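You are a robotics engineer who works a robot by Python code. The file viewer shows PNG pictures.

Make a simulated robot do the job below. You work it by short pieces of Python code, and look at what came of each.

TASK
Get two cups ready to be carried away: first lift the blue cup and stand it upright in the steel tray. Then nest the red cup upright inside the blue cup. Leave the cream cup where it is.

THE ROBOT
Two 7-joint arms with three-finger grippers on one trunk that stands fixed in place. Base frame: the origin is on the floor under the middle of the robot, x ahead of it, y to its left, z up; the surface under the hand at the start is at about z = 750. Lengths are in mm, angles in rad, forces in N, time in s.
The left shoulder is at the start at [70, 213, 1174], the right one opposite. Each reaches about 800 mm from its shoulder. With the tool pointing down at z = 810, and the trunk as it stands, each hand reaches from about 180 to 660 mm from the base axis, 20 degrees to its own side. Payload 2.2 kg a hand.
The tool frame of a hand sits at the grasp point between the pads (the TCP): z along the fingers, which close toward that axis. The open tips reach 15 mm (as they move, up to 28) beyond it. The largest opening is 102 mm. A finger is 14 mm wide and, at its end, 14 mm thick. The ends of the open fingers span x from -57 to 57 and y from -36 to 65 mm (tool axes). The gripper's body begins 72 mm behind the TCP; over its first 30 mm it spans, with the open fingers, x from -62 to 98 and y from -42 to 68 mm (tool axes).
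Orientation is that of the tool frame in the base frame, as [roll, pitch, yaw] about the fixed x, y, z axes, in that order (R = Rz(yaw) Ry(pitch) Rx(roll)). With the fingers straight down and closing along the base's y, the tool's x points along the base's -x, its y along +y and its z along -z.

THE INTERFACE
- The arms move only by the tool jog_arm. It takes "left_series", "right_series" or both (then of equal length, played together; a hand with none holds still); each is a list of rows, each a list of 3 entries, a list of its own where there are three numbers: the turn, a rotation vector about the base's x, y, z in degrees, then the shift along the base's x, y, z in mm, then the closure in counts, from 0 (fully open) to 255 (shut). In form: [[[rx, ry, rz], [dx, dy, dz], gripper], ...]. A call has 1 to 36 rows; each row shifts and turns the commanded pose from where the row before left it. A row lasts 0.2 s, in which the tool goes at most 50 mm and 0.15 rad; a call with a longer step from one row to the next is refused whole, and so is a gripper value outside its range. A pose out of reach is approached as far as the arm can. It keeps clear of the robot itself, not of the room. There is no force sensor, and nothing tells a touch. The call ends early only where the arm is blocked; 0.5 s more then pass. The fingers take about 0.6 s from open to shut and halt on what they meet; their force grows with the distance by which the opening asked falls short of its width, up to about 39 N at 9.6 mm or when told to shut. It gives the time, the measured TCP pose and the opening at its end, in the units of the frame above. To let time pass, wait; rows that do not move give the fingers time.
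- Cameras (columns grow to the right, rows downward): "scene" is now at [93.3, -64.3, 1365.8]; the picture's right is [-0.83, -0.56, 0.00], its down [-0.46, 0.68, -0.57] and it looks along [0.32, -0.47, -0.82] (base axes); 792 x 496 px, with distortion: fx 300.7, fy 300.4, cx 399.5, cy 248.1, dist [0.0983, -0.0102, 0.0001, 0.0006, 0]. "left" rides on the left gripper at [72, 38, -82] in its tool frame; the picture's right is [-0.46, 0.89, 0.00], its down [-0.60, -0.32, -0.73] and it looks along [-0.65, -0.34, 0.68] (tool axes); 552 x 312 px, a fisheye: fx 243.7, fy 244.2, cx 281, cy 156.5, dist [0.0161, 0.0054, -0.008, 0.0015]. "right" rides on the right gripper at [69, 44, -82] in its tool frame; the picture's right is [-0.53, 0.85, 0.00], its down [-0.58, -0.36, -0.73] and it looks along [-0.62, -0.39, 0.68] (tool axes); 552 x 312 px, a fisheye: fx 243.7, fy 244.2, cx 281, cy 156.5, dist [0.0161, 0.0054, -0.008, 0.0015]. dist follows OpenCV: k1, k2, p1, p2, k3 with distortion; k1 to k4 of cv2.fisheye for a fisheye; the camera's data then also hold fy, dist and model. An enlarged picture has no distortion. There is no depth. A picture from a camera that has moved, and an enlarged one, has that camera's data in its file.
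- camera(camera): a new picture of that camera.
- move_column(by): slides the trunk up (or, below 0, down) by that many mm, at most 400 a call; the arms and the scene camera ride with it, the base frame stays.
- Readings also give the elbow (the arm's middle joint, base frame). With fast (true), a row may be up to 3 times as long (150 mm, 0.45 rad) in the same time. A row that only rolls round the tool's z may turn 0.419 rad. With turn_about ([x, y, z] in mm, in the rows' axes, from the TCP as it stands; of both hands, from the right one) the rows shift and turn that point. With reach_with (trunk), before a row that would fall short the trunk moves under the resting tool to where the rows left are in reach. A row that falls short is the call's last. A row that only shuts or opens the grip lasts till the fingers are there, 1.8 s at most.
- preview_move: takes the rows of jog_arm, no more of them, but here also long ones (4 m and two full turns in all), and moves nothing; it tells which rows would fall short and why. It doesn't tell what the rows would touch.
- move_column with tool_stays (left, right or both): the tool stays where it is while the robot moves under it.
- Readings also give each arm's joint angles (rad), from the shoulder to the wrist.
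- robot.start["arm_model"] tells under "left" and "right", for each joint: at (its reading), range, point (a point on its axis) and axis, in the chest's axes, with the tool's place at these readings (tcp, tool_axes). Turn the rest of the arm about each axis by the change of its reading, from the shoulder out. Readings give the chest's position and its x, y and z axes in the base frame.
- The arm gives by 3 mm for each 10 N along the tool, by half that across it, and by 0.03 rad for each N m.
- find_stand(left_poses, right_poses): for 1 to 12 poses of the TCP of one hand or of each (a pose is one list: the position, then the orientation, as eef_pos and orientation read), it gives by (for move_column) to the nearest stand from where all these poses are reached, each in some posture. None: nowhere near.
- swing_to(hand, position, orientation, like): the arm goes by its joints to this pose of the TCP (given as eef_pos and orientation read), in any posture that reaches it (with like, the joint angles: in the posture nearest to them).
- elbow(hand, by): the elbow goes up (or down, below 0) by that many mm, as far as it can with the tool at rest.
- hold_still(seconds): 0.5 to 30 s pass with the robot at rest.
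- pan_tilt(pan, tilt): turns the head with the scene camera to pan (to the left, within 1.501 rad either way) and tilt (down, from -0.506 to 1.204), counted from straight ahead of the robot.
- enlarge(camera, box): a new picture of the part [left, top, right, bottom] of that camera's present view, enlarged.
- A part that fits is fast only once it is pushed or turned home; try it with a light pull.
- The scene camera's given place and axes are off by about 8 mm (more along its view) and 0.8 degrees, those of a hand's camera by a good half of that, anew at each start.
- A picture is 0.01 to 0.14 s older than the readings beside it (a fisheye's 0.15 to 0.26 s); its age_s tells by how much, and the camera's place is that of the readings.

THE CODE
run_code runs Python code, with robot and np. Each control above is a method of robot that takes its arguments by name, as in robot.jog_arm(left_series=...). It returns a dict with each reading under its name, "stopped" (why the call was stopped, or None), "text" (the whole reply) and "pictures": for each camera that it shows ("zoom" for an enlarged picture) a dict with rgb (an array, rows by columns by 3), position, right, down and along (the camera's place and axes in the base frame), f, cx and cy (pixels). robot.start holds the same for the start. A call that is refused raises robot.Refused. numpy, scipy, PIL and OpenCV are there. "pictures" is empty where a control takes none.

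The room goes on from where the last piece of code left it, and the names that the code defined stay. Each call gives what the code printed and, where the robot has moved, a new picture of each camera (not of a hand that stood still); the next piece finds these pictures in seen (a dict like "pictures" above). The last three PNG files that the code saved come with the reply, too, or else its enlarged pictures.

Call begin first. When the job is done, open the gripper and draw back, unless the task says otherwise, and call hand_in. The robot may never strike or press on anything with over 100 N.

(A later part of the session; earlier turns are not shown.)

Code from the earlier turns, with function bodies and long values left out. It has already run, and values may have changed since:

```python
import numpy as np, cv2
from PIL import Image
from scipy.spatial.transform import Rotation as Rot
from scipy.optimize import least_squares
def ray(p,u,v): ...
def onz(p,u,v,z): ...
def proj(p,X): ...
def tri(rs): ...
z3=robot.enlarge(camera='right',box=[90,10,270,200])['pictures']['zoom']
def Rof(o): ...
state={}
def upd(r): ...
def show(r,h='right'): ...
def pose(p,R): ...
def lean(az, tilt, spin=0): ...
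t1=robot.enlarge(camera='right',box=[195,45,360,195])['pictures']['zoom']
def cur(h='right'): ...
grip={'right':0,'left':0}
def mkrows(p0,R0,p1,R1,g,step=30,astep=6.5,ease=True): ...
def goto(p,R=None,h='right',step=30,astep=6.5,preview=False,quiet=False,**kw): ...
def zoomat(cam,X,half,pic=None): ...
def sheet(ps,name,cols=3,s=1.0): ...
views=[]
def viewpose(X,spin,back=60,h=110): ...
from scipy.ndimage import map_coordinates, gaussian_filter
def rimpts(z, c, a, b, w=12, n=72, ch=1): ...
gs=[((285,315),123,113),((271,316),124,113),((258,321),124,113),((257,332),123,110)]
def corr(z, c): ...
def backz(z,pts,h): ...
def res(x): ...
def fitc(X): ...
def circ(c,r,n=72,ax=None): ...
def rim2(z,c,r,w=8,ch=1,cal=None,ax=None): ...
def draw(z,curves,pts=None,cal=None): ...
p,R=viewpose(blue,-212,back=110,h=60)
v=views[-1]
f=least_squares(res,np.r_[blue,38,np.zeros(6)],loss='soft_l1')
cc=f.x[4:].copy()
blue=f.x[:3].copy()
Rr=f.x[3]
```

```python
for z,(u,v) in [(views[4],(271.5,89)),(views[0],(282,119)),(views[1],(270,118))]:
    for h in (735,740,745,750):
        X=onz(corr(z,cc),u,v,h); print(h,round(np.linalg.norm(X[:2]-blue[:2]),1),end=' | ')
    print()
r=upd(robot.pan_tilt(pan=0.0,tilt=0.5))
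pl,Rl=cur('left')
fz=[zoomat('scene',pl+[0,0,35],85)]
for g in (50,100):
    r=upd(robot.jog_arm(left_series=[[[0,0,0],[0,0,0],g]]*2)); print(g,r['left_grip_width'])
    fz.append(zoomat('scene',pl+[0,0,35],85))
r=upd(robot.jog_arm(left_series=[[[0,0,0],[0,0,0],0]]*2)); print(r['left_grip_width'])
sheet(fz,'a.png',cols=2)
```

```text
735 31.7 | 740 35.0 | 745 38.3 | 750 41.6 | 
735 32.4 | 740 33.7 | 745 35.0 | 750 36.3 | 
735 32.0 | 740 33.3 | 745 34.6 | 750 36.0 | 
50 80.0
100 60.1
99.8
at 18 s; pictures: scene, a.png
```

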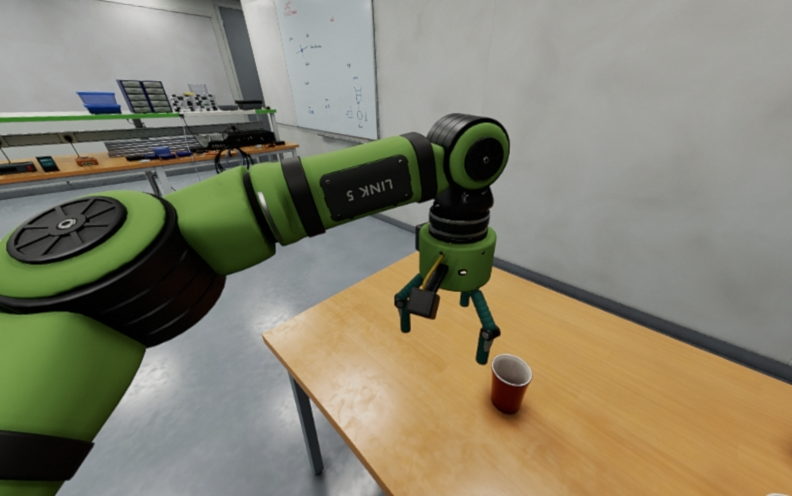

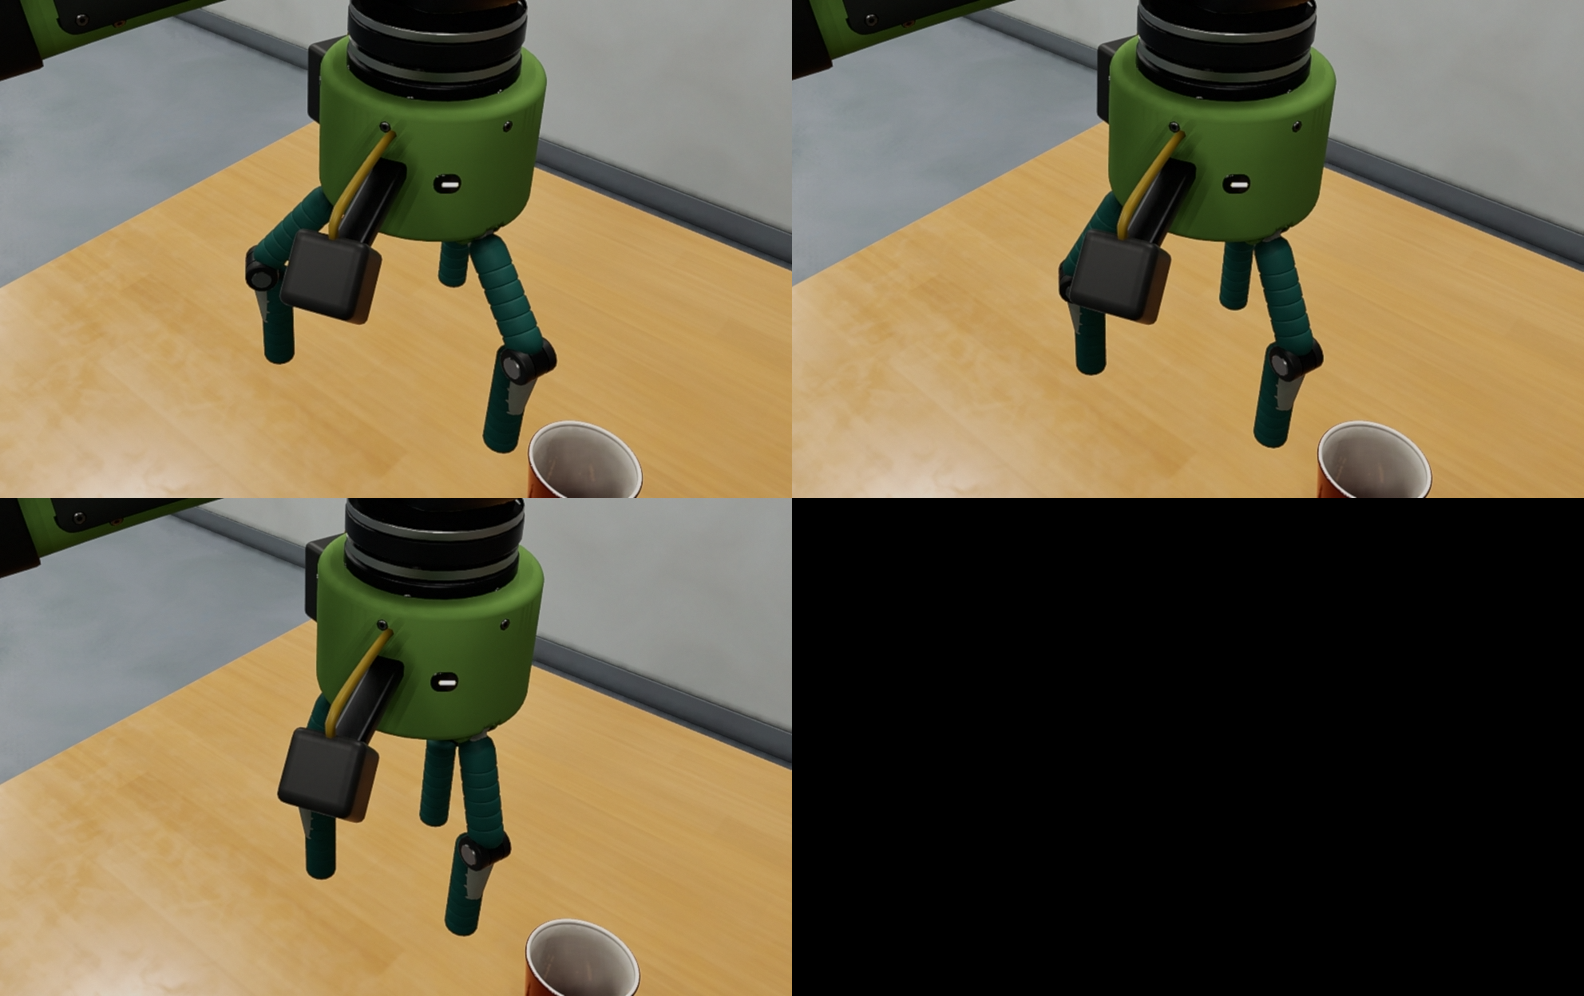

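```python
def tipz(w): # reach of the tips past the TCP at opening w
    L=55.; s0=0.64; s=s0-(100-w)/2/L
    return 15+L*(np.sqrt(1-s*s)-np.sqrt(1-s0*s0))
def fingers(p,R,w,n=60):
    out=[]
    for a in np.radians([90,210,330]):
        zt=np.linspace(tipz(w)-48+7,tipz(w)-7,n)
        out.append(p+R.apply(np.stack([0*zt+(w/2+7)*np.cos(a),0*zt+(w/2+7)*np.sin(a),zt],1)))
    return out
def sdcup(X,c,Rt=41.2,Rb=32,H=109):
    r=np.hypot(X[:,0]-c[0],X[:,1]-c[1]); z=X[:,2]-c[2]
    a=np.array([Rb,-H]);b=np.array([Rt,0]);Q=np.stack([r,z],1)
    t=np.clip((Q-a)@(b-a)/((b-a)@(b-a)),0,1); D=Q-(a+t[:,None]*(b-a))
    return np.linalg.norm(D,axis=1)*np.where((D[:,0]<0)&(z<0),-1,1)-7
def solvegrasp(tilt,dz,az=-64,**kw):
    R=lean(az,tilt,az-90+ (0)) # a side finger points to az
    e=np.array([np.cos(np.radians(az)),np.sin(np.radians(az)),0])
    def rr(x):
        return [sdcup(F,np.zeros(3),**kw).min() for F in fingers(e*x[0]+[0,0,dz],R,x[1])]
    s=least_squares(rr,[0,80]); F=fingers(e*s.x[0]+[0,0,dz],R,s.x[1])
    info=[(np.round(f[-1],1).tolist(),round(float((59-np.argmin(sdcup(f,np.zeros(3),**kw)))*34/59),1)) for f in F]
    return s.x,s.fun,info
for tilt in (28,30,33):
    for dz in (-10,-15,-20):
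        print(tilt,dz,*solvegrasp(tilt,dz))
r=goto(np.array([430,170,1150.]),h='left')
upd(robot.pan_tilt(pan=-1.05,tilt=0.75))
r=goto(np.array([262,-610,970.]))
Rg=lean(-64,30,-154)
r=goto(np.array([220,-522,960.]),Rg)
```

```text
28 -10 [-1.003 83.905] [0. 0. 0.] [([21.3, -43.7, 1.0], 2.3), ([-45.2, -4.0, -33.5], 0.0), ([31.0, 33.2, -33.5], 0.0)]
28 -15 [ 1.278 84.577] [ 0. -0. -0.] [([22.4, -45.9, -3.7], 8.1), ([-44.6, -5.9, -38.4], 0.0), ([32.1, 31.5, -38.4], 0.0)]
28 -20 [ 3.639 85.108] [0. 0. 0.] [([23.5, -48.2, -8.4], 13.3), ([-43.8, -8.0, -43.3], 0.0), ([33.3, 29.6, -43.3], 0.0)]
30 -10 [-1.54 84.02] [0. 0. 0.] [([20.9, -42.8, 2.8], 0.6), ([-45.2, -4.2, -34.0], 0.0), ([31.1, 33.0, -34.0], 0.0)]
30 -15 [ 0.915 84.771] [0. 0. 0.] [([22.1, -45.2, -1.8], 6.3), ([-44.5, -6.3, -38.9], 0.0), ([32.4, 31.2, -38.9], 0.0)]
30 -20 [ 3.464 85.359] [0. 0. 0.] [([23.3, -47.7, -6.5], 11.5), ([-43.7, -8.5, -43.8], 0.0), ([33.6, 29.2, -43.8], 0.0)]
33 -10 [-2.71  83.974] [0. 0. 0.] [([20.1, -41.1, 5.3], 0.0), ([-45.1, -4.3, -34.7], 0.0), ([31.2, 32.9, -34.7], 0.0)]
33 -15 [ 0.259 85.01 ] [0. 0. 0.] [([21.5, -44.0, 0.8], 3.5), ([-44.4, -6.9, -39.6], 0.0), ([32.7, 30.7, -39.6], 0.0)]
33 -20 [ 3.104 85.683] [0. 0. 0.] [([22.8, -46.8, -3.8], 9.2), ([-43.5, -9.3, -44.5], 0.0), ([34.1, 28.5, -44.5], 0.0)]
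t 20.5 stopped None pos [429.1, 169.2, 1150.5] ori [-3.139, -0.003, -3.141] w 99.8 q [2.056, 0.74, -1.567, 1.782, -1.14, 1.81, -2.046] elbow [281.6, 394.4, 1286.5] chest [-0.3, 0.1, 1173.7]
t 23.6 stopped None pos [261.1, -610.7, 967.1] ori [3.137, 0.001, -0.558] w 99.9 q [0.658, 1.998, -1.035, 1.627, -1.239, 1.243, 0.232] elbow [19.4, -497.1, 1262.2] chest [-0.3, 0.2, 1173.7]
t 26.4 stopped None pos [220.7, -519.8, 962.1] ori [2.62, -0.001, 0.445] w 99.9 q [0.691, 2.32, -1.278, 2.505, -2.211, 0.901, 0.25] elbow [-41.3, -451.5, 1322.4] chest [-0.3, -1.3, 1176.6]
at 26 s; pictures: scene, right, left
```

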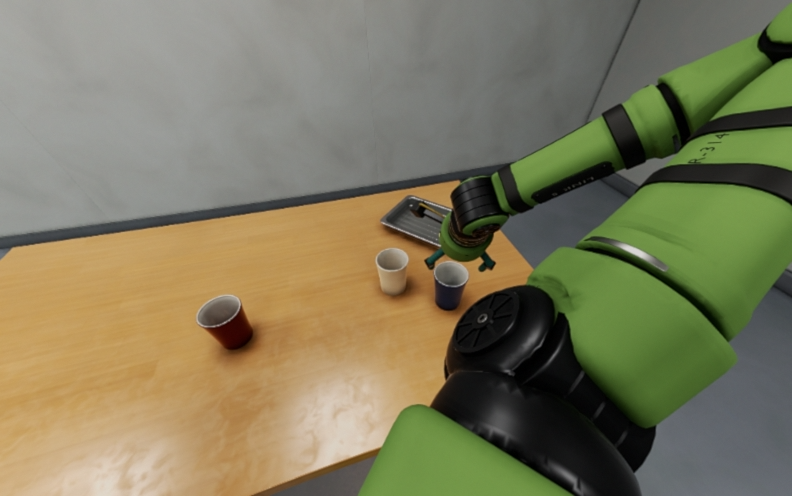

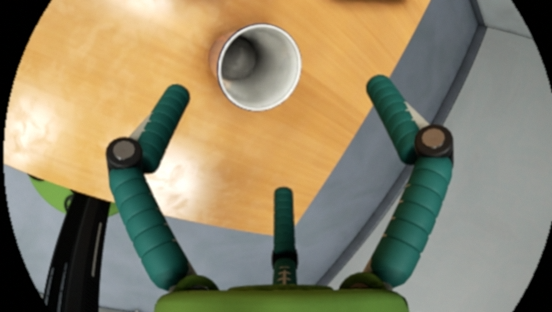

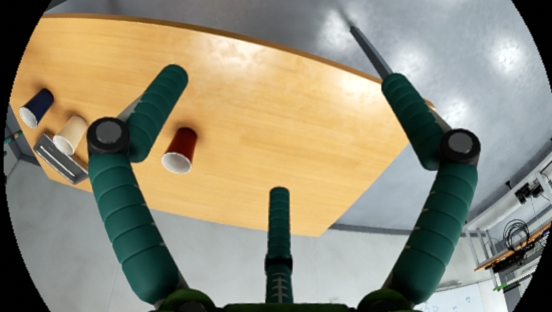

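```python
z=zoomat('right',blue-[0,0,15],75); z['rim']=rim2(z,blue,Rr,w=16,ch=2,cal=cc); views.append(z)
r=goto(np.array([224,-528,915.]),Rg)
z=zoomat('right',blue-[0,0,15],90); z['rim']=rim2(z,blue,Rr,w=16,ch=2,cal=cc); views.append(z)
def res(x):
    o=[]
    for k,z in enumerate(views):
        zz=corr(z,x[4:10]); zz['position']=zz['position']+x[10+3*k:13+3*k]
        X=backz(zz,z['rim'],x[2]); e=(np.hypot(X[:,0]-x[0],X[:,1]-x[1])-x[3])/0.3
        o+=list(np.sign(e)*np.sqrt(2*np.log1p(e*e/2))/2)
    return np.r_[o,x[4:7]/3,x[7:10]/0.006,x[10:]/0.8]
f=least_squares(res,np.r_[blue,Rr,cc,np.zeros(3*len(views))])
print(f.x[:10]);print(f.x[10:].reshape(-1,3))
print(np.sqrt(np.diag(np.linalg.inv(f.jac.T@f.jac)))[:10])
sheet([draw(z,[circ(f.x[:3],f.x[3])],z['rim'],f.x[4:10]) for z in views[-2:]],'a.png',s=1.4)
```

```text
t 27.6 stopped None pos [225.0, -527.5, 915.0] ori [2.62, 0.0, 0.455] w 99.9 q [0.702, 2.176, -1.426, 2.436, -2.417, 0.901, 0.356] elbow [-23.4, -476.7, 1291.7] chest [-0.3, -1.2, 1176.6]
[ 236.889 -556.53   853.155   39.982   -0.272   -1.757   -7.882   -0.005
    0.007    0.005]
[[-0.419 -0.543  0.243]
 [-0.12  -0.157 -0.811]
 [ 1.164 -0.544 -0.265]
 [-0.578 -0.226 -0.081]
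 [-0.458  0.442  0.878]
 [ 0.022  0.072 -0.32 ]
 [ 0.577  0.064 -0.   ]
 [-0.187  0.892  0.357]]
[0.333 0.357 1.301 0.159 0.695 1.061 1.268 0.002 0.003 0.003]
at 28 s; pictures: scene, right, a.png
```

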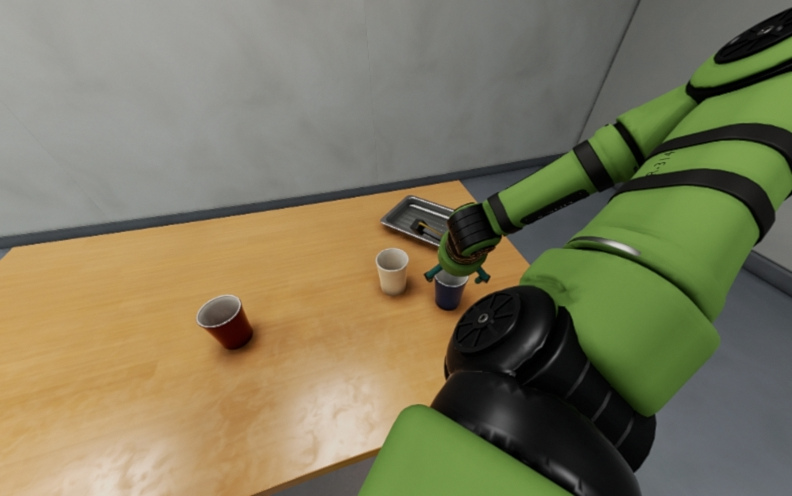

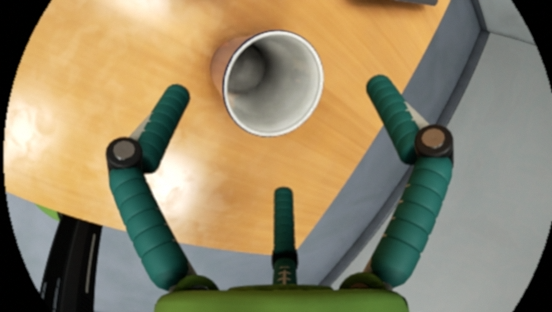

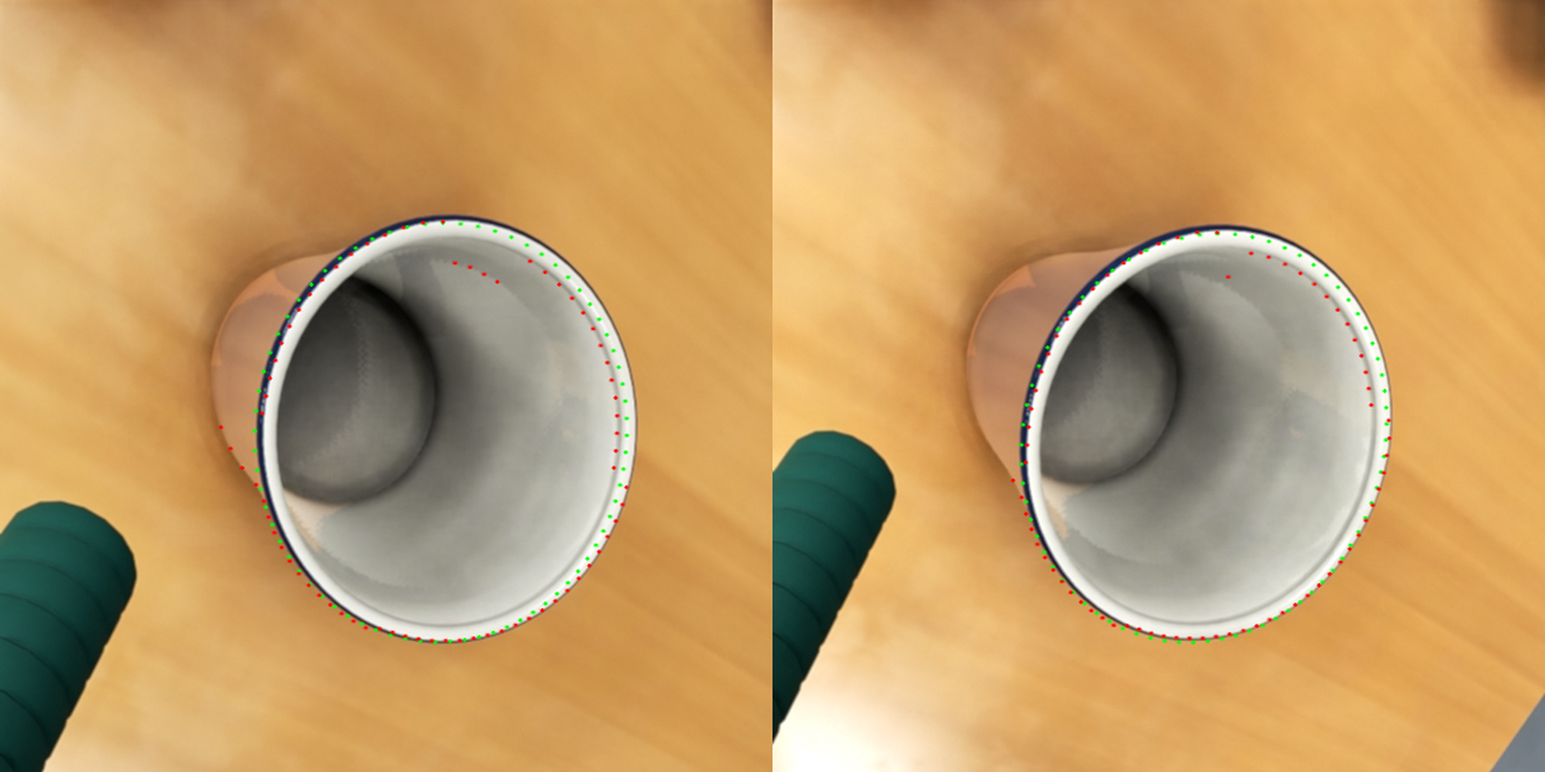

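```python
for it in range(2):
    for z in views[-2:]: z['rim']=rim2(z,f.x[:3],f.x[3]+0.3,w=10 if it==0 else 6,ch=2,cal=f.x[4:10])
    f=least_squares(res,f.x)
print(f.x[:10]);print(f.x[10:].reshape(-1,3))
print(np.sqrt(np.diag(np.linalg.inv(f.jac.T@f.jac)))[:10])
cc=f.x[4:10].copy(); blue=f.x[:3].copy(); Rr=f.x[3]
for z,(u,v) in [(views[4],(271.5,89)),(views[0],(282,119)),(views[1],(270,118)),(views[-1],((966-773)/1.4,350/1.4))]:
    for h in (740,745,750,755):
        X=onz(corr(z,cc),u,v,h); print(h,round(np.linalg.norm(X[:2]-blue[:2]),1),end=' | ')
    print()
p,R=cur()
full=robot.camera(camera='right')['pictures']['right']
im=draw(full,[F[::6] for F in fingers(p,R,100)]+[circ(blue,Rr)],None,cc)
Image.fromarray(im).resize((1104,624),Image.LANCZOS).save('b.png')
sheet([draw(z,[circ(f.x[:3],f.x[3]),circ([*blue[:2],748],31)],z['rim'],f.x[4:10]) for z in views[-2:]],'a.png',s=1.4)
```

```text
[ 236.902 -556.554  854.896   39.999   -0.298   -0.626   -9.059   -0.006
    0.007    0.005]
[[-0.387 -0.524  0.334]
 [-0.067 -0.171 -0.722]
 [ 1.21  -0.605 -0.178]
 [-0.578 -0.284  0.002]
 [-0.48   0.401  0.902]
 [-0.007  0.133 -0.267]
 [ 0.249  0.65  -0.792]
 [ 0.06   0.402  0.722]]
[0.331 0.356 1.274 0.158 0.681 1.051 1.262 0.002 0.003 0.003]
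740 27.7 | 745 31.0 | 750 34.2 | 755 37.5 | 
740 30.1 | 745 31.4 | 750 32.8 | 755 34.1 | 
740 29.7 | 745 31.0 | 750 32.3 | 755 33.7 | 
740 30.4 | 745 31.4 | 750 32.3 | 755 33.3 |
at 28 s; pictures: b.png, a.png
```

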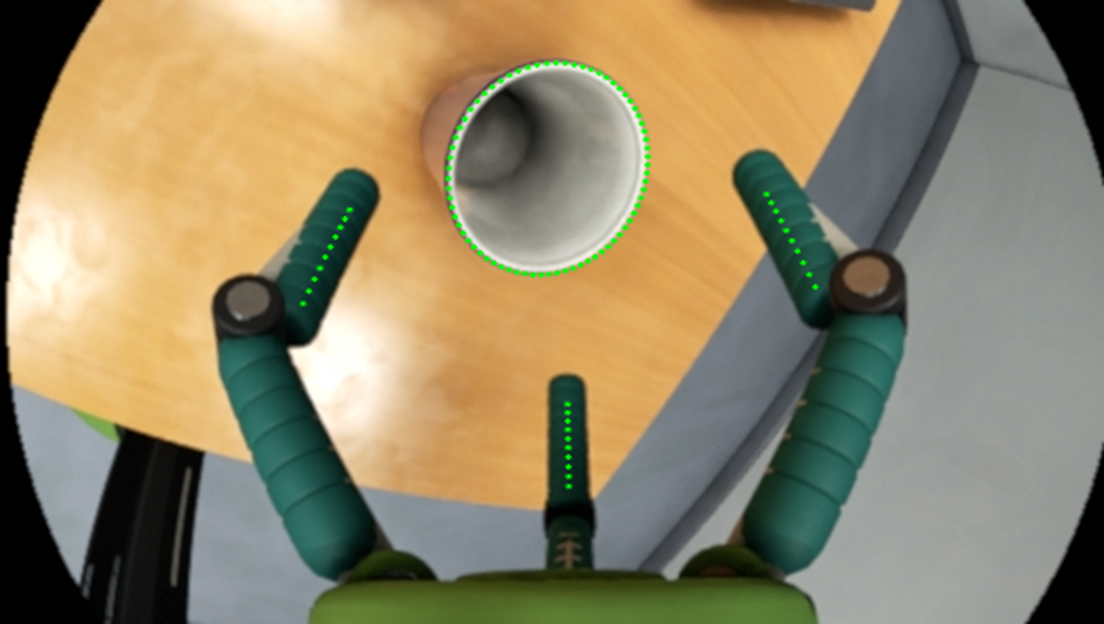

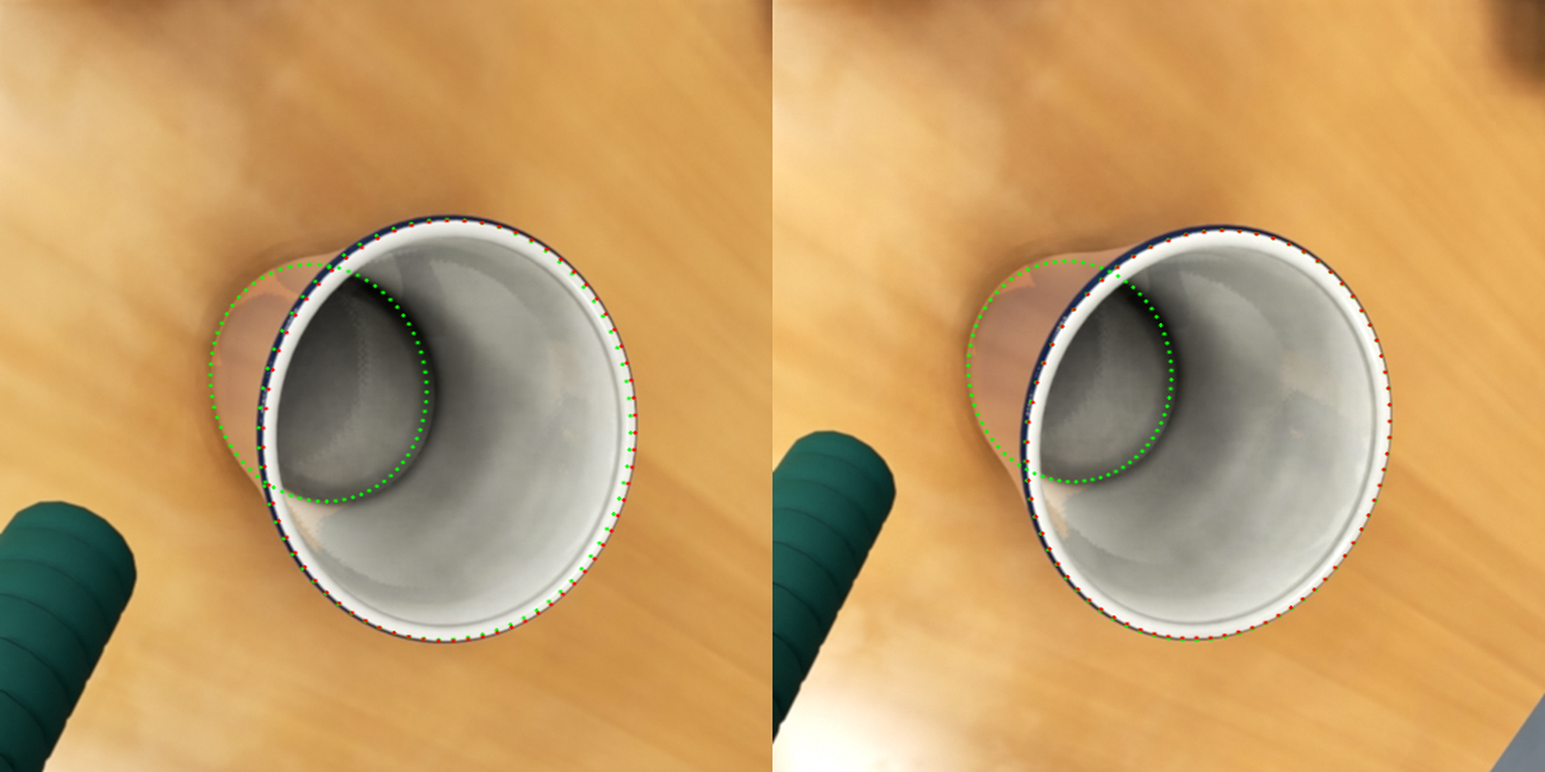

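```python
def ortho(z,h,x0,x1,y0,y1,s=4,cal=None,grid=20):
    zz=corr(z,cal) if cal is not None else z
    xs=np.arange(x0,x1,1/s); ys=np.arange(y1,y0,-1/s)
    X,Y=np.meshgrid(xs,ys); U=proj(zz,np.stack([X.ravel(),Y.ravel(),np.full(X.size,h)],1)).astype(np.float32)
    im=cv2.remap(np.ascontiguousarray(z['rgb']),U[:,0].reshape(X.shape),U[:,1].reshape(X.shape),cv2.INTER_CUBIC)
    for x in range(int(np.ceil(x0/grid)*grid),x1,grid):
        cv2.line(im,(int((x-x0)*s),0),(int((x-x0)*s),8),(0,255,255)); cv2.putText(im,str(x),(int((x-x0)*s)-12,20),0,0.4,(0,255,255))
        for y in range(int(np.ceil(y0/grid)*grid),y1,grid): cv2.circle(im,(int((x-x0)*s),int((y1-y)*s)),1,(0,255,255),-1)
    for y in range(int(np.ceil(y0/grid)*grid),y1,grid): cv2.putText(im,str(y),(0,int((y1-y)*s)+4),0,0.4,(0,255,255))
    return im
im=ortho(t1,749,270,570,-930,-700,cal=cc)
im=(255*(im/255.)**0.7).astype(np.uint8)
cv2.circle(im,(int((368-270)*4),int((-700+803)*4)),31*4,(0,255,0))
Image.fromarray(im).save('a.png')
for xy in [(365,-800),(372,-804),(380,-808),(390,-810),(400,-810)]:
    az=np.degrees(np.arctan2(xy[1]+213,xy[0]-70))
    for t in (30,33):
        Rt=lean(az,t,az-90); e=np.array([np.cos(np.radians(az)),np.sin(np.radians(az))])*3
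        print(xy,t,robot.find_stand(right_poses=[pose([*(xy+e),zz],Rt) for zz in (835,900,960)])['text'])
```

```text
(365, -800) 30 by: None
(365, -800) 33 by: -100.0
(372, -804) 30 by: None
(372, -804) 33 by: None
(380, -808) 30 by: None
(380, -808) 33 by: None
(390, -810) 30 by: None
(390, -810) 33 by: None
(400, -810) 30 by: None
(400, -810) 33 by: None
at 28 s; pictures: scene, a.png
```

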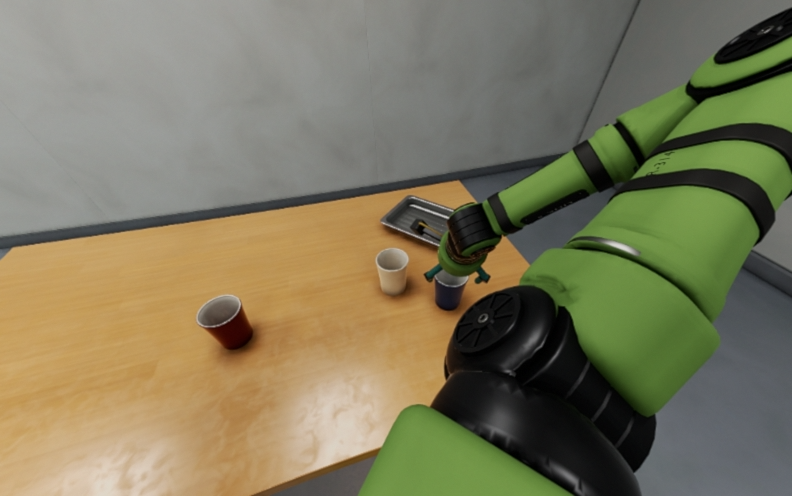

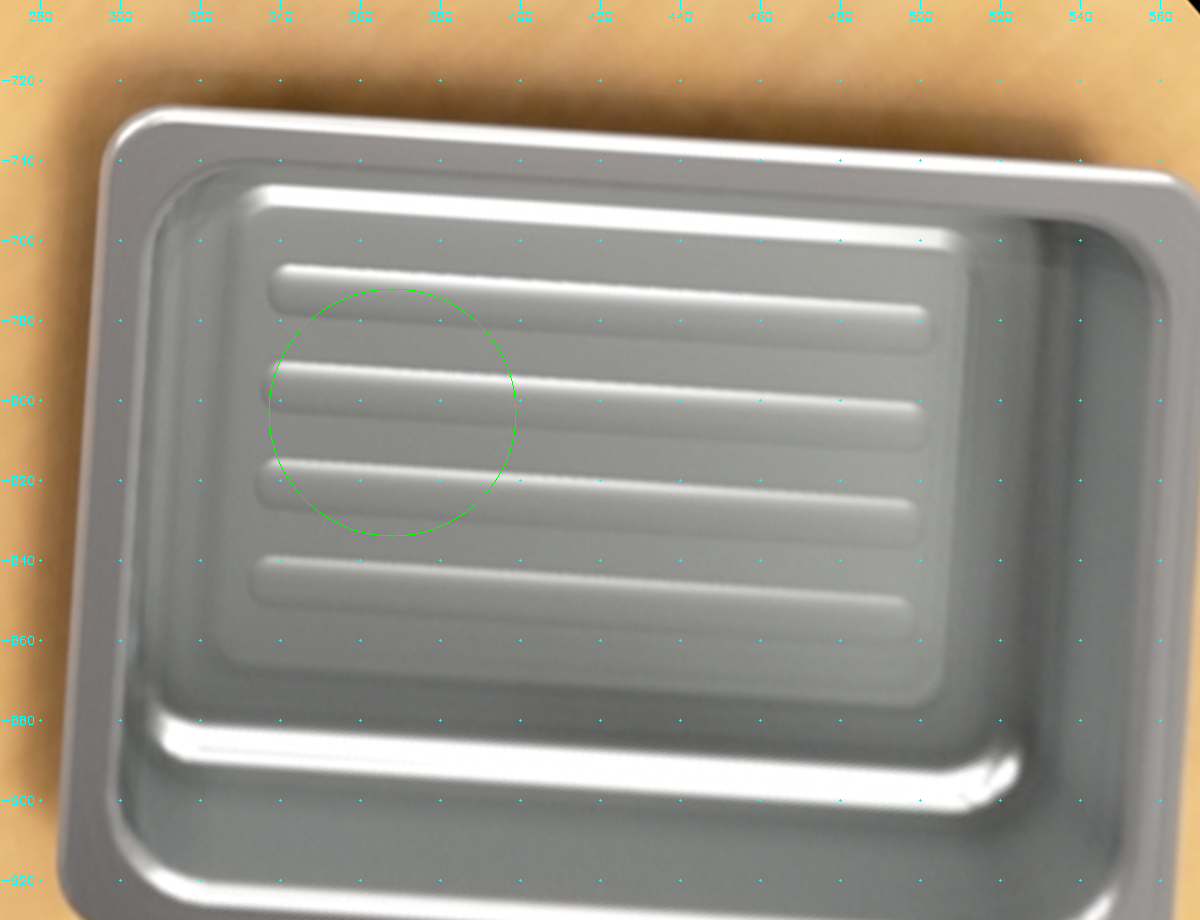

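```python
r=goto(np.array([240,-560,950.]),Rg)
r=goto(np.array([310,-690,950.]),Rg)
r=upd(robot.move_column(by=-110,tool_stays='right')); show(r)
az=np.degrees(np.arctan2(-798+213,367-70)); print(az)
def pv(p,R):
    p0,R0=cur(); rows=mkrows(p0,R0,p,R,grip['right'])
    return robot.preview_move(right_series=rows)['text'].split('\n')[0][:260]
for t in (30,33,36):
  for xy in [(368,-800),(373,-810),(380,-822)]:
    for zz in (840,960):
        print(t,xy,zz,pv(np.array([*xy,zz]),lean(az,t,az-90)))
```

```text
t 28.7 stopped None pos [239.5, -560.8, 950.4] ori [2.622, 0.001, 0.455] w 99.9 q [0.656, 2.243, -1.276, 2.327, -2.169, 0.827, 0.147] elbow [-25.5, -466.5, 1312.0] chest [-0.2, -1.3, 1176.6]
t 30.4 stopped None pos [309.0, -689.0, 949.8] ori [2.615, -0.002, 0.457] w 99.9 q [0.546, 1.979, -1.091, 1.693, -1.81, 0.768, -0.374] elbow [30.5, -501.9, 1265.3] chest [-0.3, -1.2, 1176.6]
t 32.7 stopped None pos [308.4, -689.9, 951.9] ori [2.613, -0.001, 0.455] w 99.9 q [0.613, 2.1, -0.883, 1.676, -1.6, 1.007, -0.59] elbow [7.9, -484.6, 1185.1] chest [0.0, -0.6, 1066.1]
-63.083445383048655
30 (368, -800) 840 every row is in reach
30 (368, -800) 960 every row is in reach
30 (373, -810) 840 every row is in reach
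30 (373, -810) 960 every row is in reach
30 (380, -822) 840 every row is in reach
30 (380, -822) 960 every row is in reach
33 (368, -800) 840 every row is in reach
33 (368, -800) 960 every row is in reach
33 (373, -810) 840 every row is in reach
33 (373, -810) 960 every row is in reach
33 (380, -822) 840 every row is in reach
33 (380, -822) 960 every row is in reach
36 (368, -800) 840 every row is in reach
36 (368, -800) 960 every row is in reach
36 (373, -810) 840 every row is in reach
36 (373, -810) 960 every row is in reach
36 (380, -822) 840 every row is in reach
36 (380, -822) 960 every row is in reach
at 33 s; pictures: scene, right, left
```

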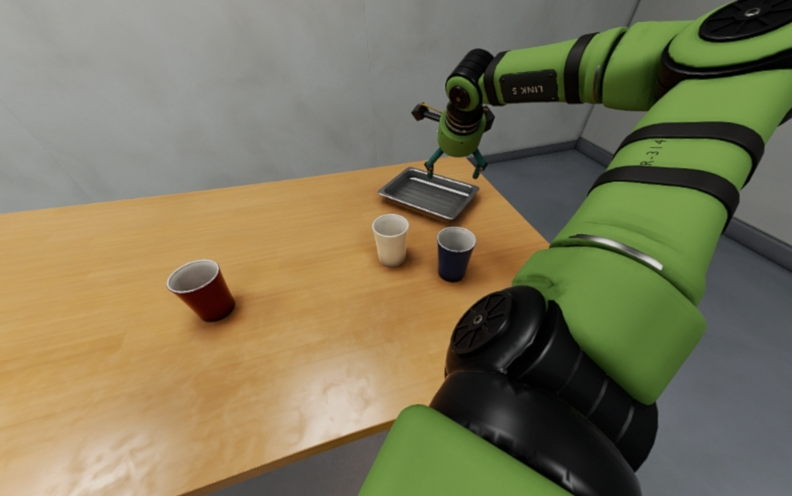

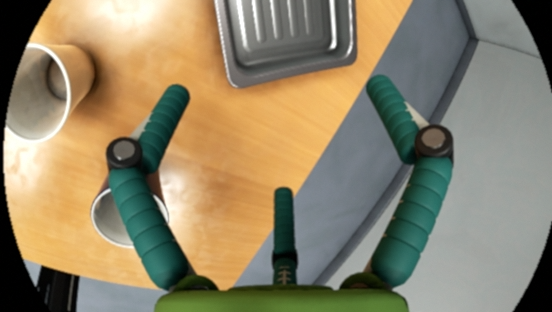

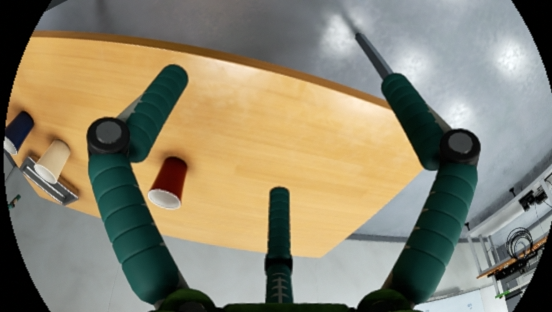

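```python
Rt=lean(-63,30,-153)
r=goto(np.array([368,-800,965.]),Rt,step=20)
tv=[zoomat('right',[375,-800,749],110)]
r=goto(np.array([368,-800,860.]),Rt,step=20)
tv.append(zoomat('right',[375,-800,749],110))
ims=[]
for z in tv+[t1]:
    im=ortho(z,749,290,450,-890,-720,cal=cc); im=(255*(im/255.)**0.7).astype(np.uint8)
    cv2.circle(im,(int((367-290)*4),int((-720+798)*4)),31*4,(0,255,0)); ims.append(im)
sheet(ims,'a.png')
```

```text
t 35.1 stopped None pos [369.2, -798.6, 963.5] ori [2.619, 0.006, 0.47] w 99.9 q [-0.4, 1.843, 0.197, 0.771, -1.459, 1.126, -1.138] elbow [132.8, -503.5, 1130.6] chest [0.2, 0.2, 1062.1]
t 37.0 stopped None pos [367.0, -800.8, 860.3] ori [2.62, 0.0, 0.468] w 99.9 q [-0.599, 1.747, 0.176, 0.85, -1.426, 0.883, -1.049] elbow [125.6, -511.5, 1092.9] chest [0.3, 0.2, 1062.2]
at 37 s; pictures: scene, right, a.png
```

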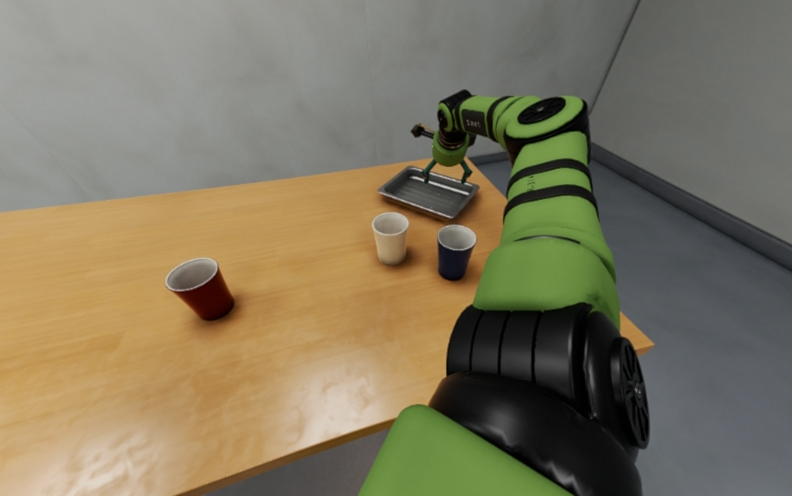

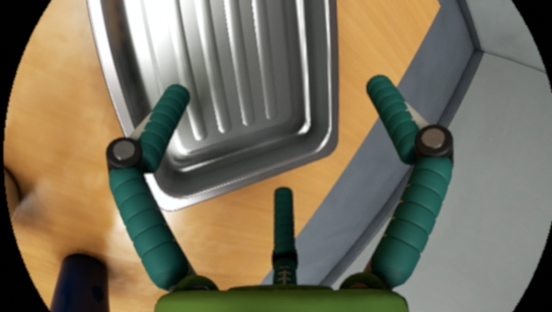

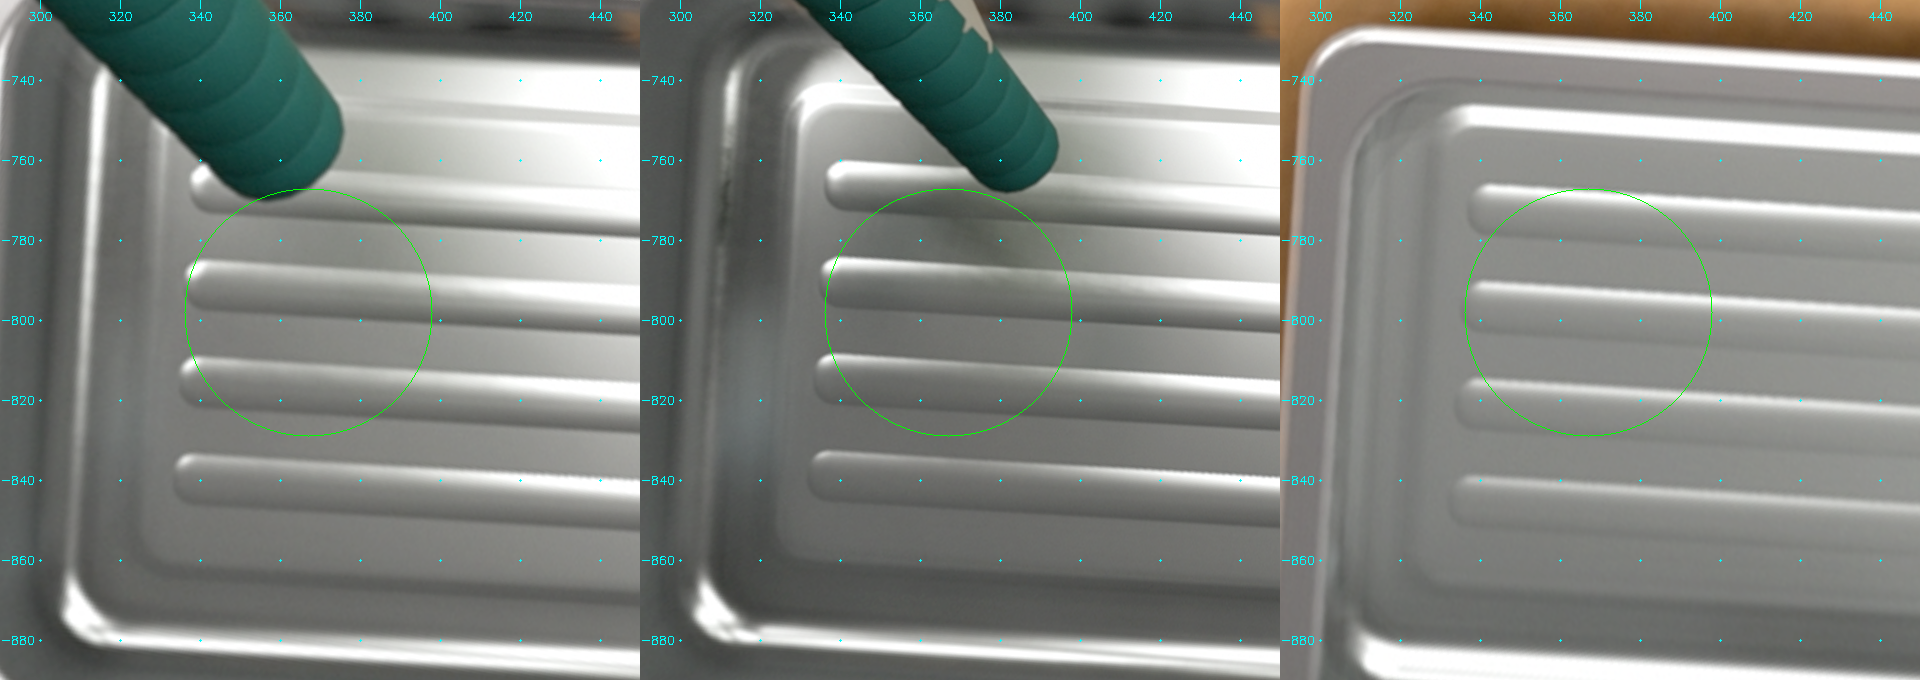

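```python
CUP=dict(Rt=40.9,Rb=31.5,H=107)
print(solvegrasp(30,-18,**CUP))
eg=np.array([np.cos(np.radians(-64)),np.sin(np.radians(-64)),0])
r=goto(np.array([360,-785,950.]),Rt)
r=goto(blue+eg*0+[0,0,90],Rg)
r=goto(blue-eg*2+[0,0,45],Rg,step=15)
def fitrim(z,c,r=None,w=8,ch=2,fixz=None):
    r=r or Rr; c=np.array(c,float); zz=corr(z,cc)
    for ww in (w,5):
        pts=rim2(z,c,r,w=ww,ch=ch,cal=cc)
        def rs(x):
            X=backz(zz,pts,x[2] if fixz is None else fixz); return np.hypot(X[:,0]-x[0],X[:,1]-x[1])-r
        g=least_squares(rs,c,loss='cauchy',f_scale=0.2); c=g.x.copy()
        if fixz is not None: c[2]=fixz
    z['rim']=pts
    return c,float(np.mean(np.abs(g.fun)<0.4))
z=zoomat('right',blue,100); c,q=fitrim(z,blue); print(c,q)
sheet([draw(z,[circ(c,Rr)],z['rim'],cc)],'a.png')
```

```text
(array([ 2.589, 84.355]), array([-0.,  0.,  0.]), [([22.8, -46.6, -5.1], 9.8), ([-43.5, -7.9, -41.9], 0.0), ([33.0, 29.4, -41.9], 0.0)])
t 38.5 stopped None pos [360.3, -785.4, 948.1] ori [2.62, -0.003, 0.476] w 99.9 q [0.038, 1.676, 0.038, 0.977, -1.782, 1.236, -1.038] elbow [97.3, -513.1, 1097.0] chest [-0.3, -0.3, 1064.2]
t 41.2 stopped None pos [236.3, -557.2, 945.6] ori [2.613, -0.001, 0.454] w 99.9 q [0.871, 2.402, -1.04, 2.334, -1.735, 1.065, -0.222] elbow [-76.2, -432.9, 1207.9] chest [-1.0, -0.3, 1064.5]
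t 42.6 stopped None pos [235.6, -554.1, 899.5] ori [2.614, -0.002, 0.454] w 99.9 q [0.86, 2.34, -1.183, 2.368, -1.922, 1.0, -0.089] elbow [-68.5, -446.8, 1199.2] chest [-1.0, -0.4, 1064.5]
[ 236.172 -557.077  852.214] 1.0
at 43 s; pictures: scene, right, a.png
```

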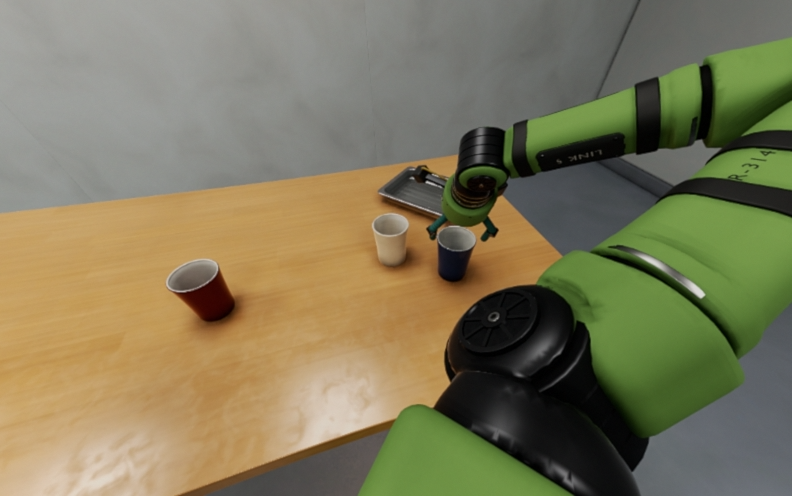

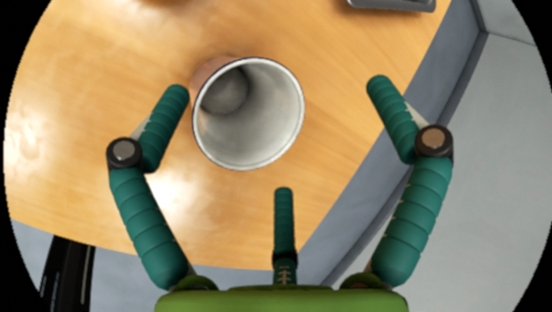

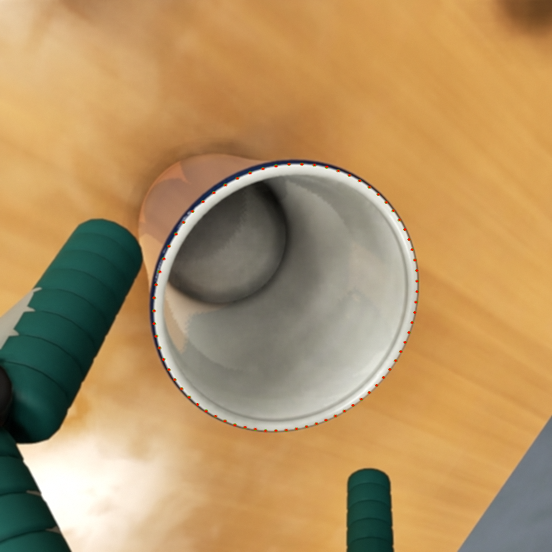

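```python
bl=np.array([236.5,-556.8,853.5])
r=goto(bl-eg*1.5+[0,0,8],Rg,step=10)
r=goto(bl+eg*2.5+[0,0,-18],Rg,step=8)
z=zoomat('right',bl,130); c,q=fitrim(z,bl); print(c,q)
p,R=cur(); print('gaps',[round(sdcup(F,c,**CUP).min(),1) for F in fingers(p,R,100)],'tcp-c',p-c)
sheet([draw(z,[circ(c,Rr)],z['rim'],cc)],'a.png')
```

```text
t 44.1 stopped None pos [237.0, -555.7, 862.1] ori [2.624, 0.0, 0.453] w 99.9 q [0.85, 2.265, -1.293, 2.358, -2.066, 0.963, 0.007] elbow [-53.3, -463.4, 1183.9] chest [-1.0, -0.4, 1064.5]
t 45.4 stopped None pos [236.9, -558.2, 834.7] ori [2.618, 0.0, 0.453] w 99.9 q [0.85, 2.21, -1.386, 2.339, -2.192, 0.934, 0.086] elbow [-43.2, -470.8, 1173.3] chest [-1.0, -0.5, 1064.5]
[ 237.255 -557.66   851.789] 0.7777777777777778
gaps [np.float64(6.3), np.float64(9.3), np.float64(8.3)] tcp-c [ -0.355  -0.54  -17.089]
at 45 s; pictures: scene, right, a.png
```

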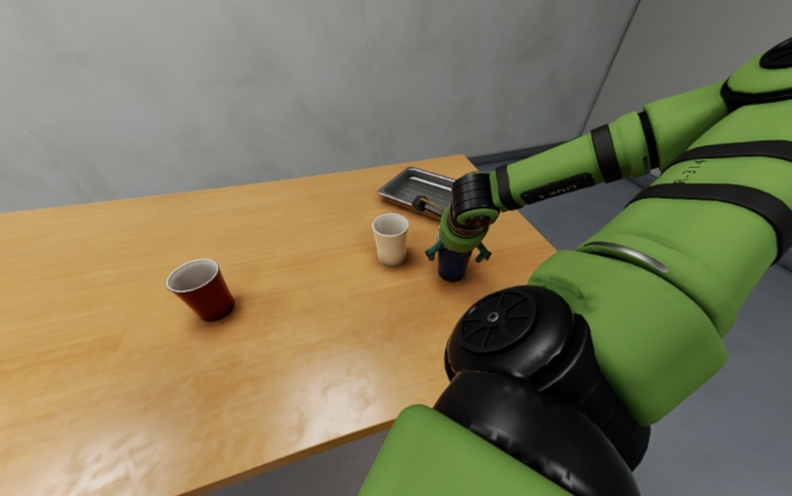

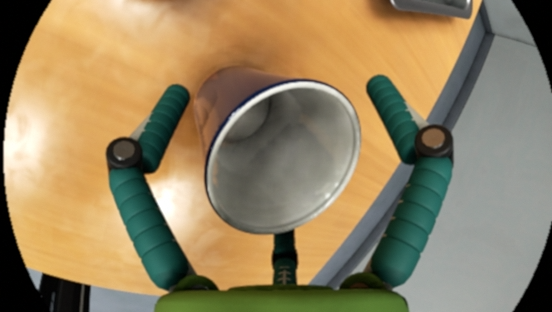

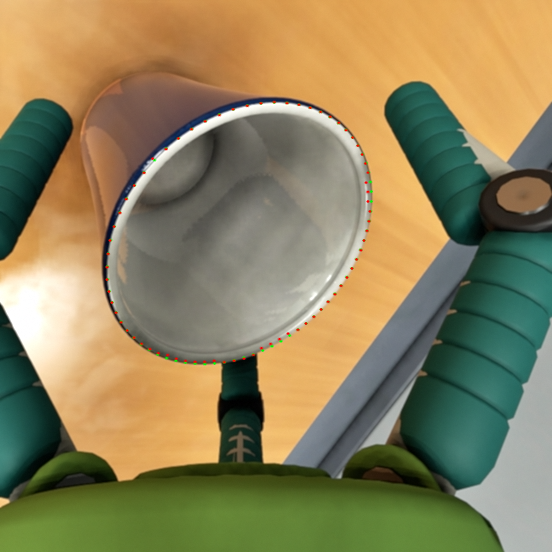

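```python
def jog(dp=(0,0,0),rv=(0,0,0),n=1,g=None,h='right',**kw):
    if g is not None: grip[h]=g
    r=upd(robot.jog_arm(**{h+'_series':[[(np.array(rv,float)/n).tolist(),(np.array(dp,float)/n).tolist(),int(grip[h])]]*n},**kw)); show(r,h); return r
def setgrip(gs,h='right'):
    r=upd(robot.jog_arm(**{h+'_series':[[[0,0,0],[0,0,0],int(g)] for g in gs]})); grip[h]=gs[-1]; show(r,h); return r
jog(eg*1.8+[0.3,0.3,-1],n=2)
setgrip([12,24,24])
za=zoomat('right',bl,130); c,q=fitrim(za,c); print(c,q)
p,R=cur(); print('gaps',[round(sdcup(F,c,**CUP).min(),1) for F in fingers(p,R,state['right_grip_width'])],'tcp-c',p-c)
sheet([draw(za,[circ(c,Rr)],za['rim'],cc)],'a.png',s=1.5)
```

```text
t 46.2 stopped None pos [238.1, -560.4, 834.9] ori [2.618, 0.0, 0.453] w 99.9 q [0.848, 2.204, -1.388, 2.332, -2.192, 0.932, 0.084] elbow [-43.1, -473.1, 1172.5] chest [-1.0, -0.4, 1064.5]
t 47.4 stopped None pos [238.1, -560.5, 834.7] ori [2.618, 0.0, 0.453] w 90.7 q [0.848, 2.204, -1.388, 2.33, -2.192, 0.93, 0.084] elbow [-43.1, -473.1, 1172.5] chest [-1.0, -0.4, 1064.5]
[ 234.179 -556.906  850.117] 0.5694444444444444
gaps [np.float64(6.5), np.float64(0.5), np.float64(4.2)] tcp-c [  3.921  -3.594 -15.417]
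at 47 s; pictures: scene, right, a.png
```

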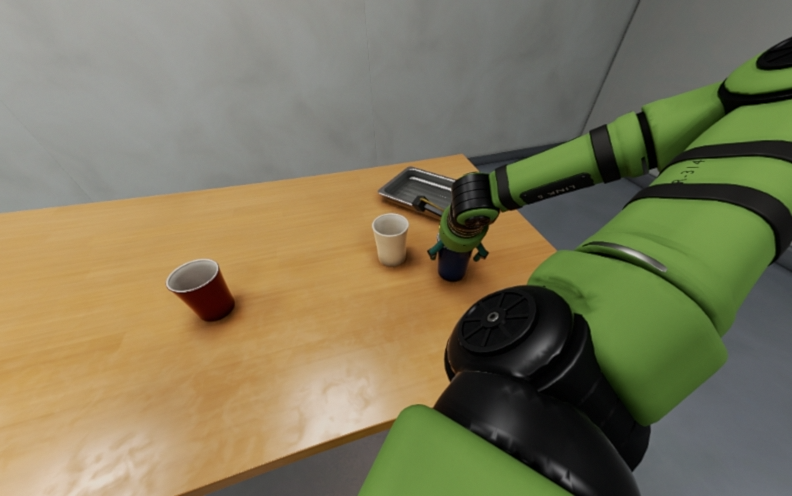

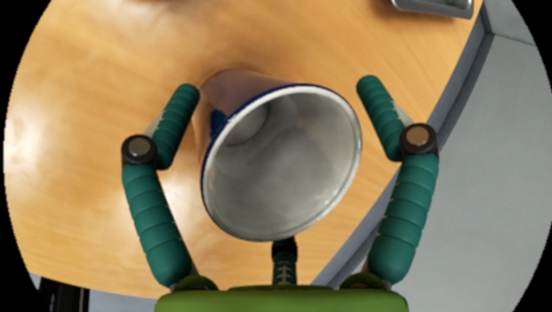

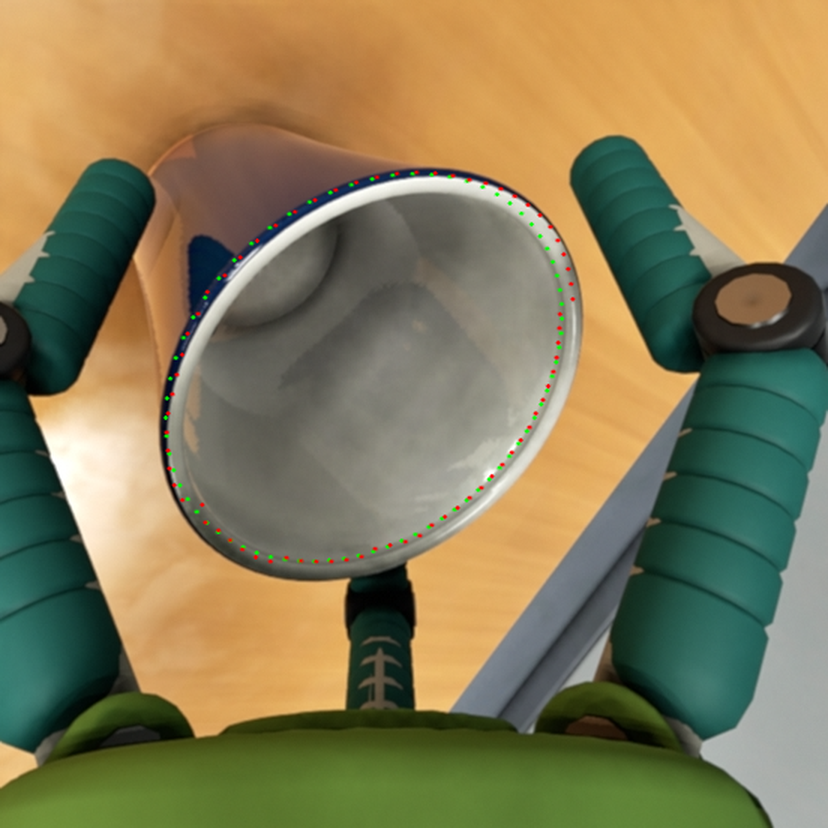

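```python
c,q=fitrim(za,[237,-558,853.5],w=14); print(c,q)
p,R=cur(); gaps=[round(sdcup(F,c,**CUP).min(),1) for F in fingers(p,R,state['right_grip_width'])]; print('gaps',gaps,'tcp-c',p-c)
if max(gaps)-min(gaps)<3.5:
    setgrip([32,40,48,56,56,56])
    zb=zoomat('right',bl,130); c2,q=fitrim(zb,c,w=14); print(c2,q)
    sheet([draw(za,[circ(c,Rr)],za['rim'],cc),draw(zb,[circ(c2,Rr)],zb['rim'],cc)],'a.png',s=1.4)
```

```text
[ 235.275 -556.471  856.273] 0.75
gaps [np.float64(3.4), np.float64(2.1), np.float64(3.6)] tcp-c [  2.825  -4.029 -21.573]
t 53.6 stopped None pos [238.1, -560.1, 834.9] ori [2.618, 0.0, 0.453] w 81.6 q [0.848, 2.204, -1.388, 2.332, -2.192, 0.932, 0.084] elbow [-43.1, -473.1, 1172.5] chest [-1.0, -0.4, 1064.5]
[ 235.159 -556.455  856.35 ] 0.6944444444444444
at 54 s; pictures: scene, right, a.png
```

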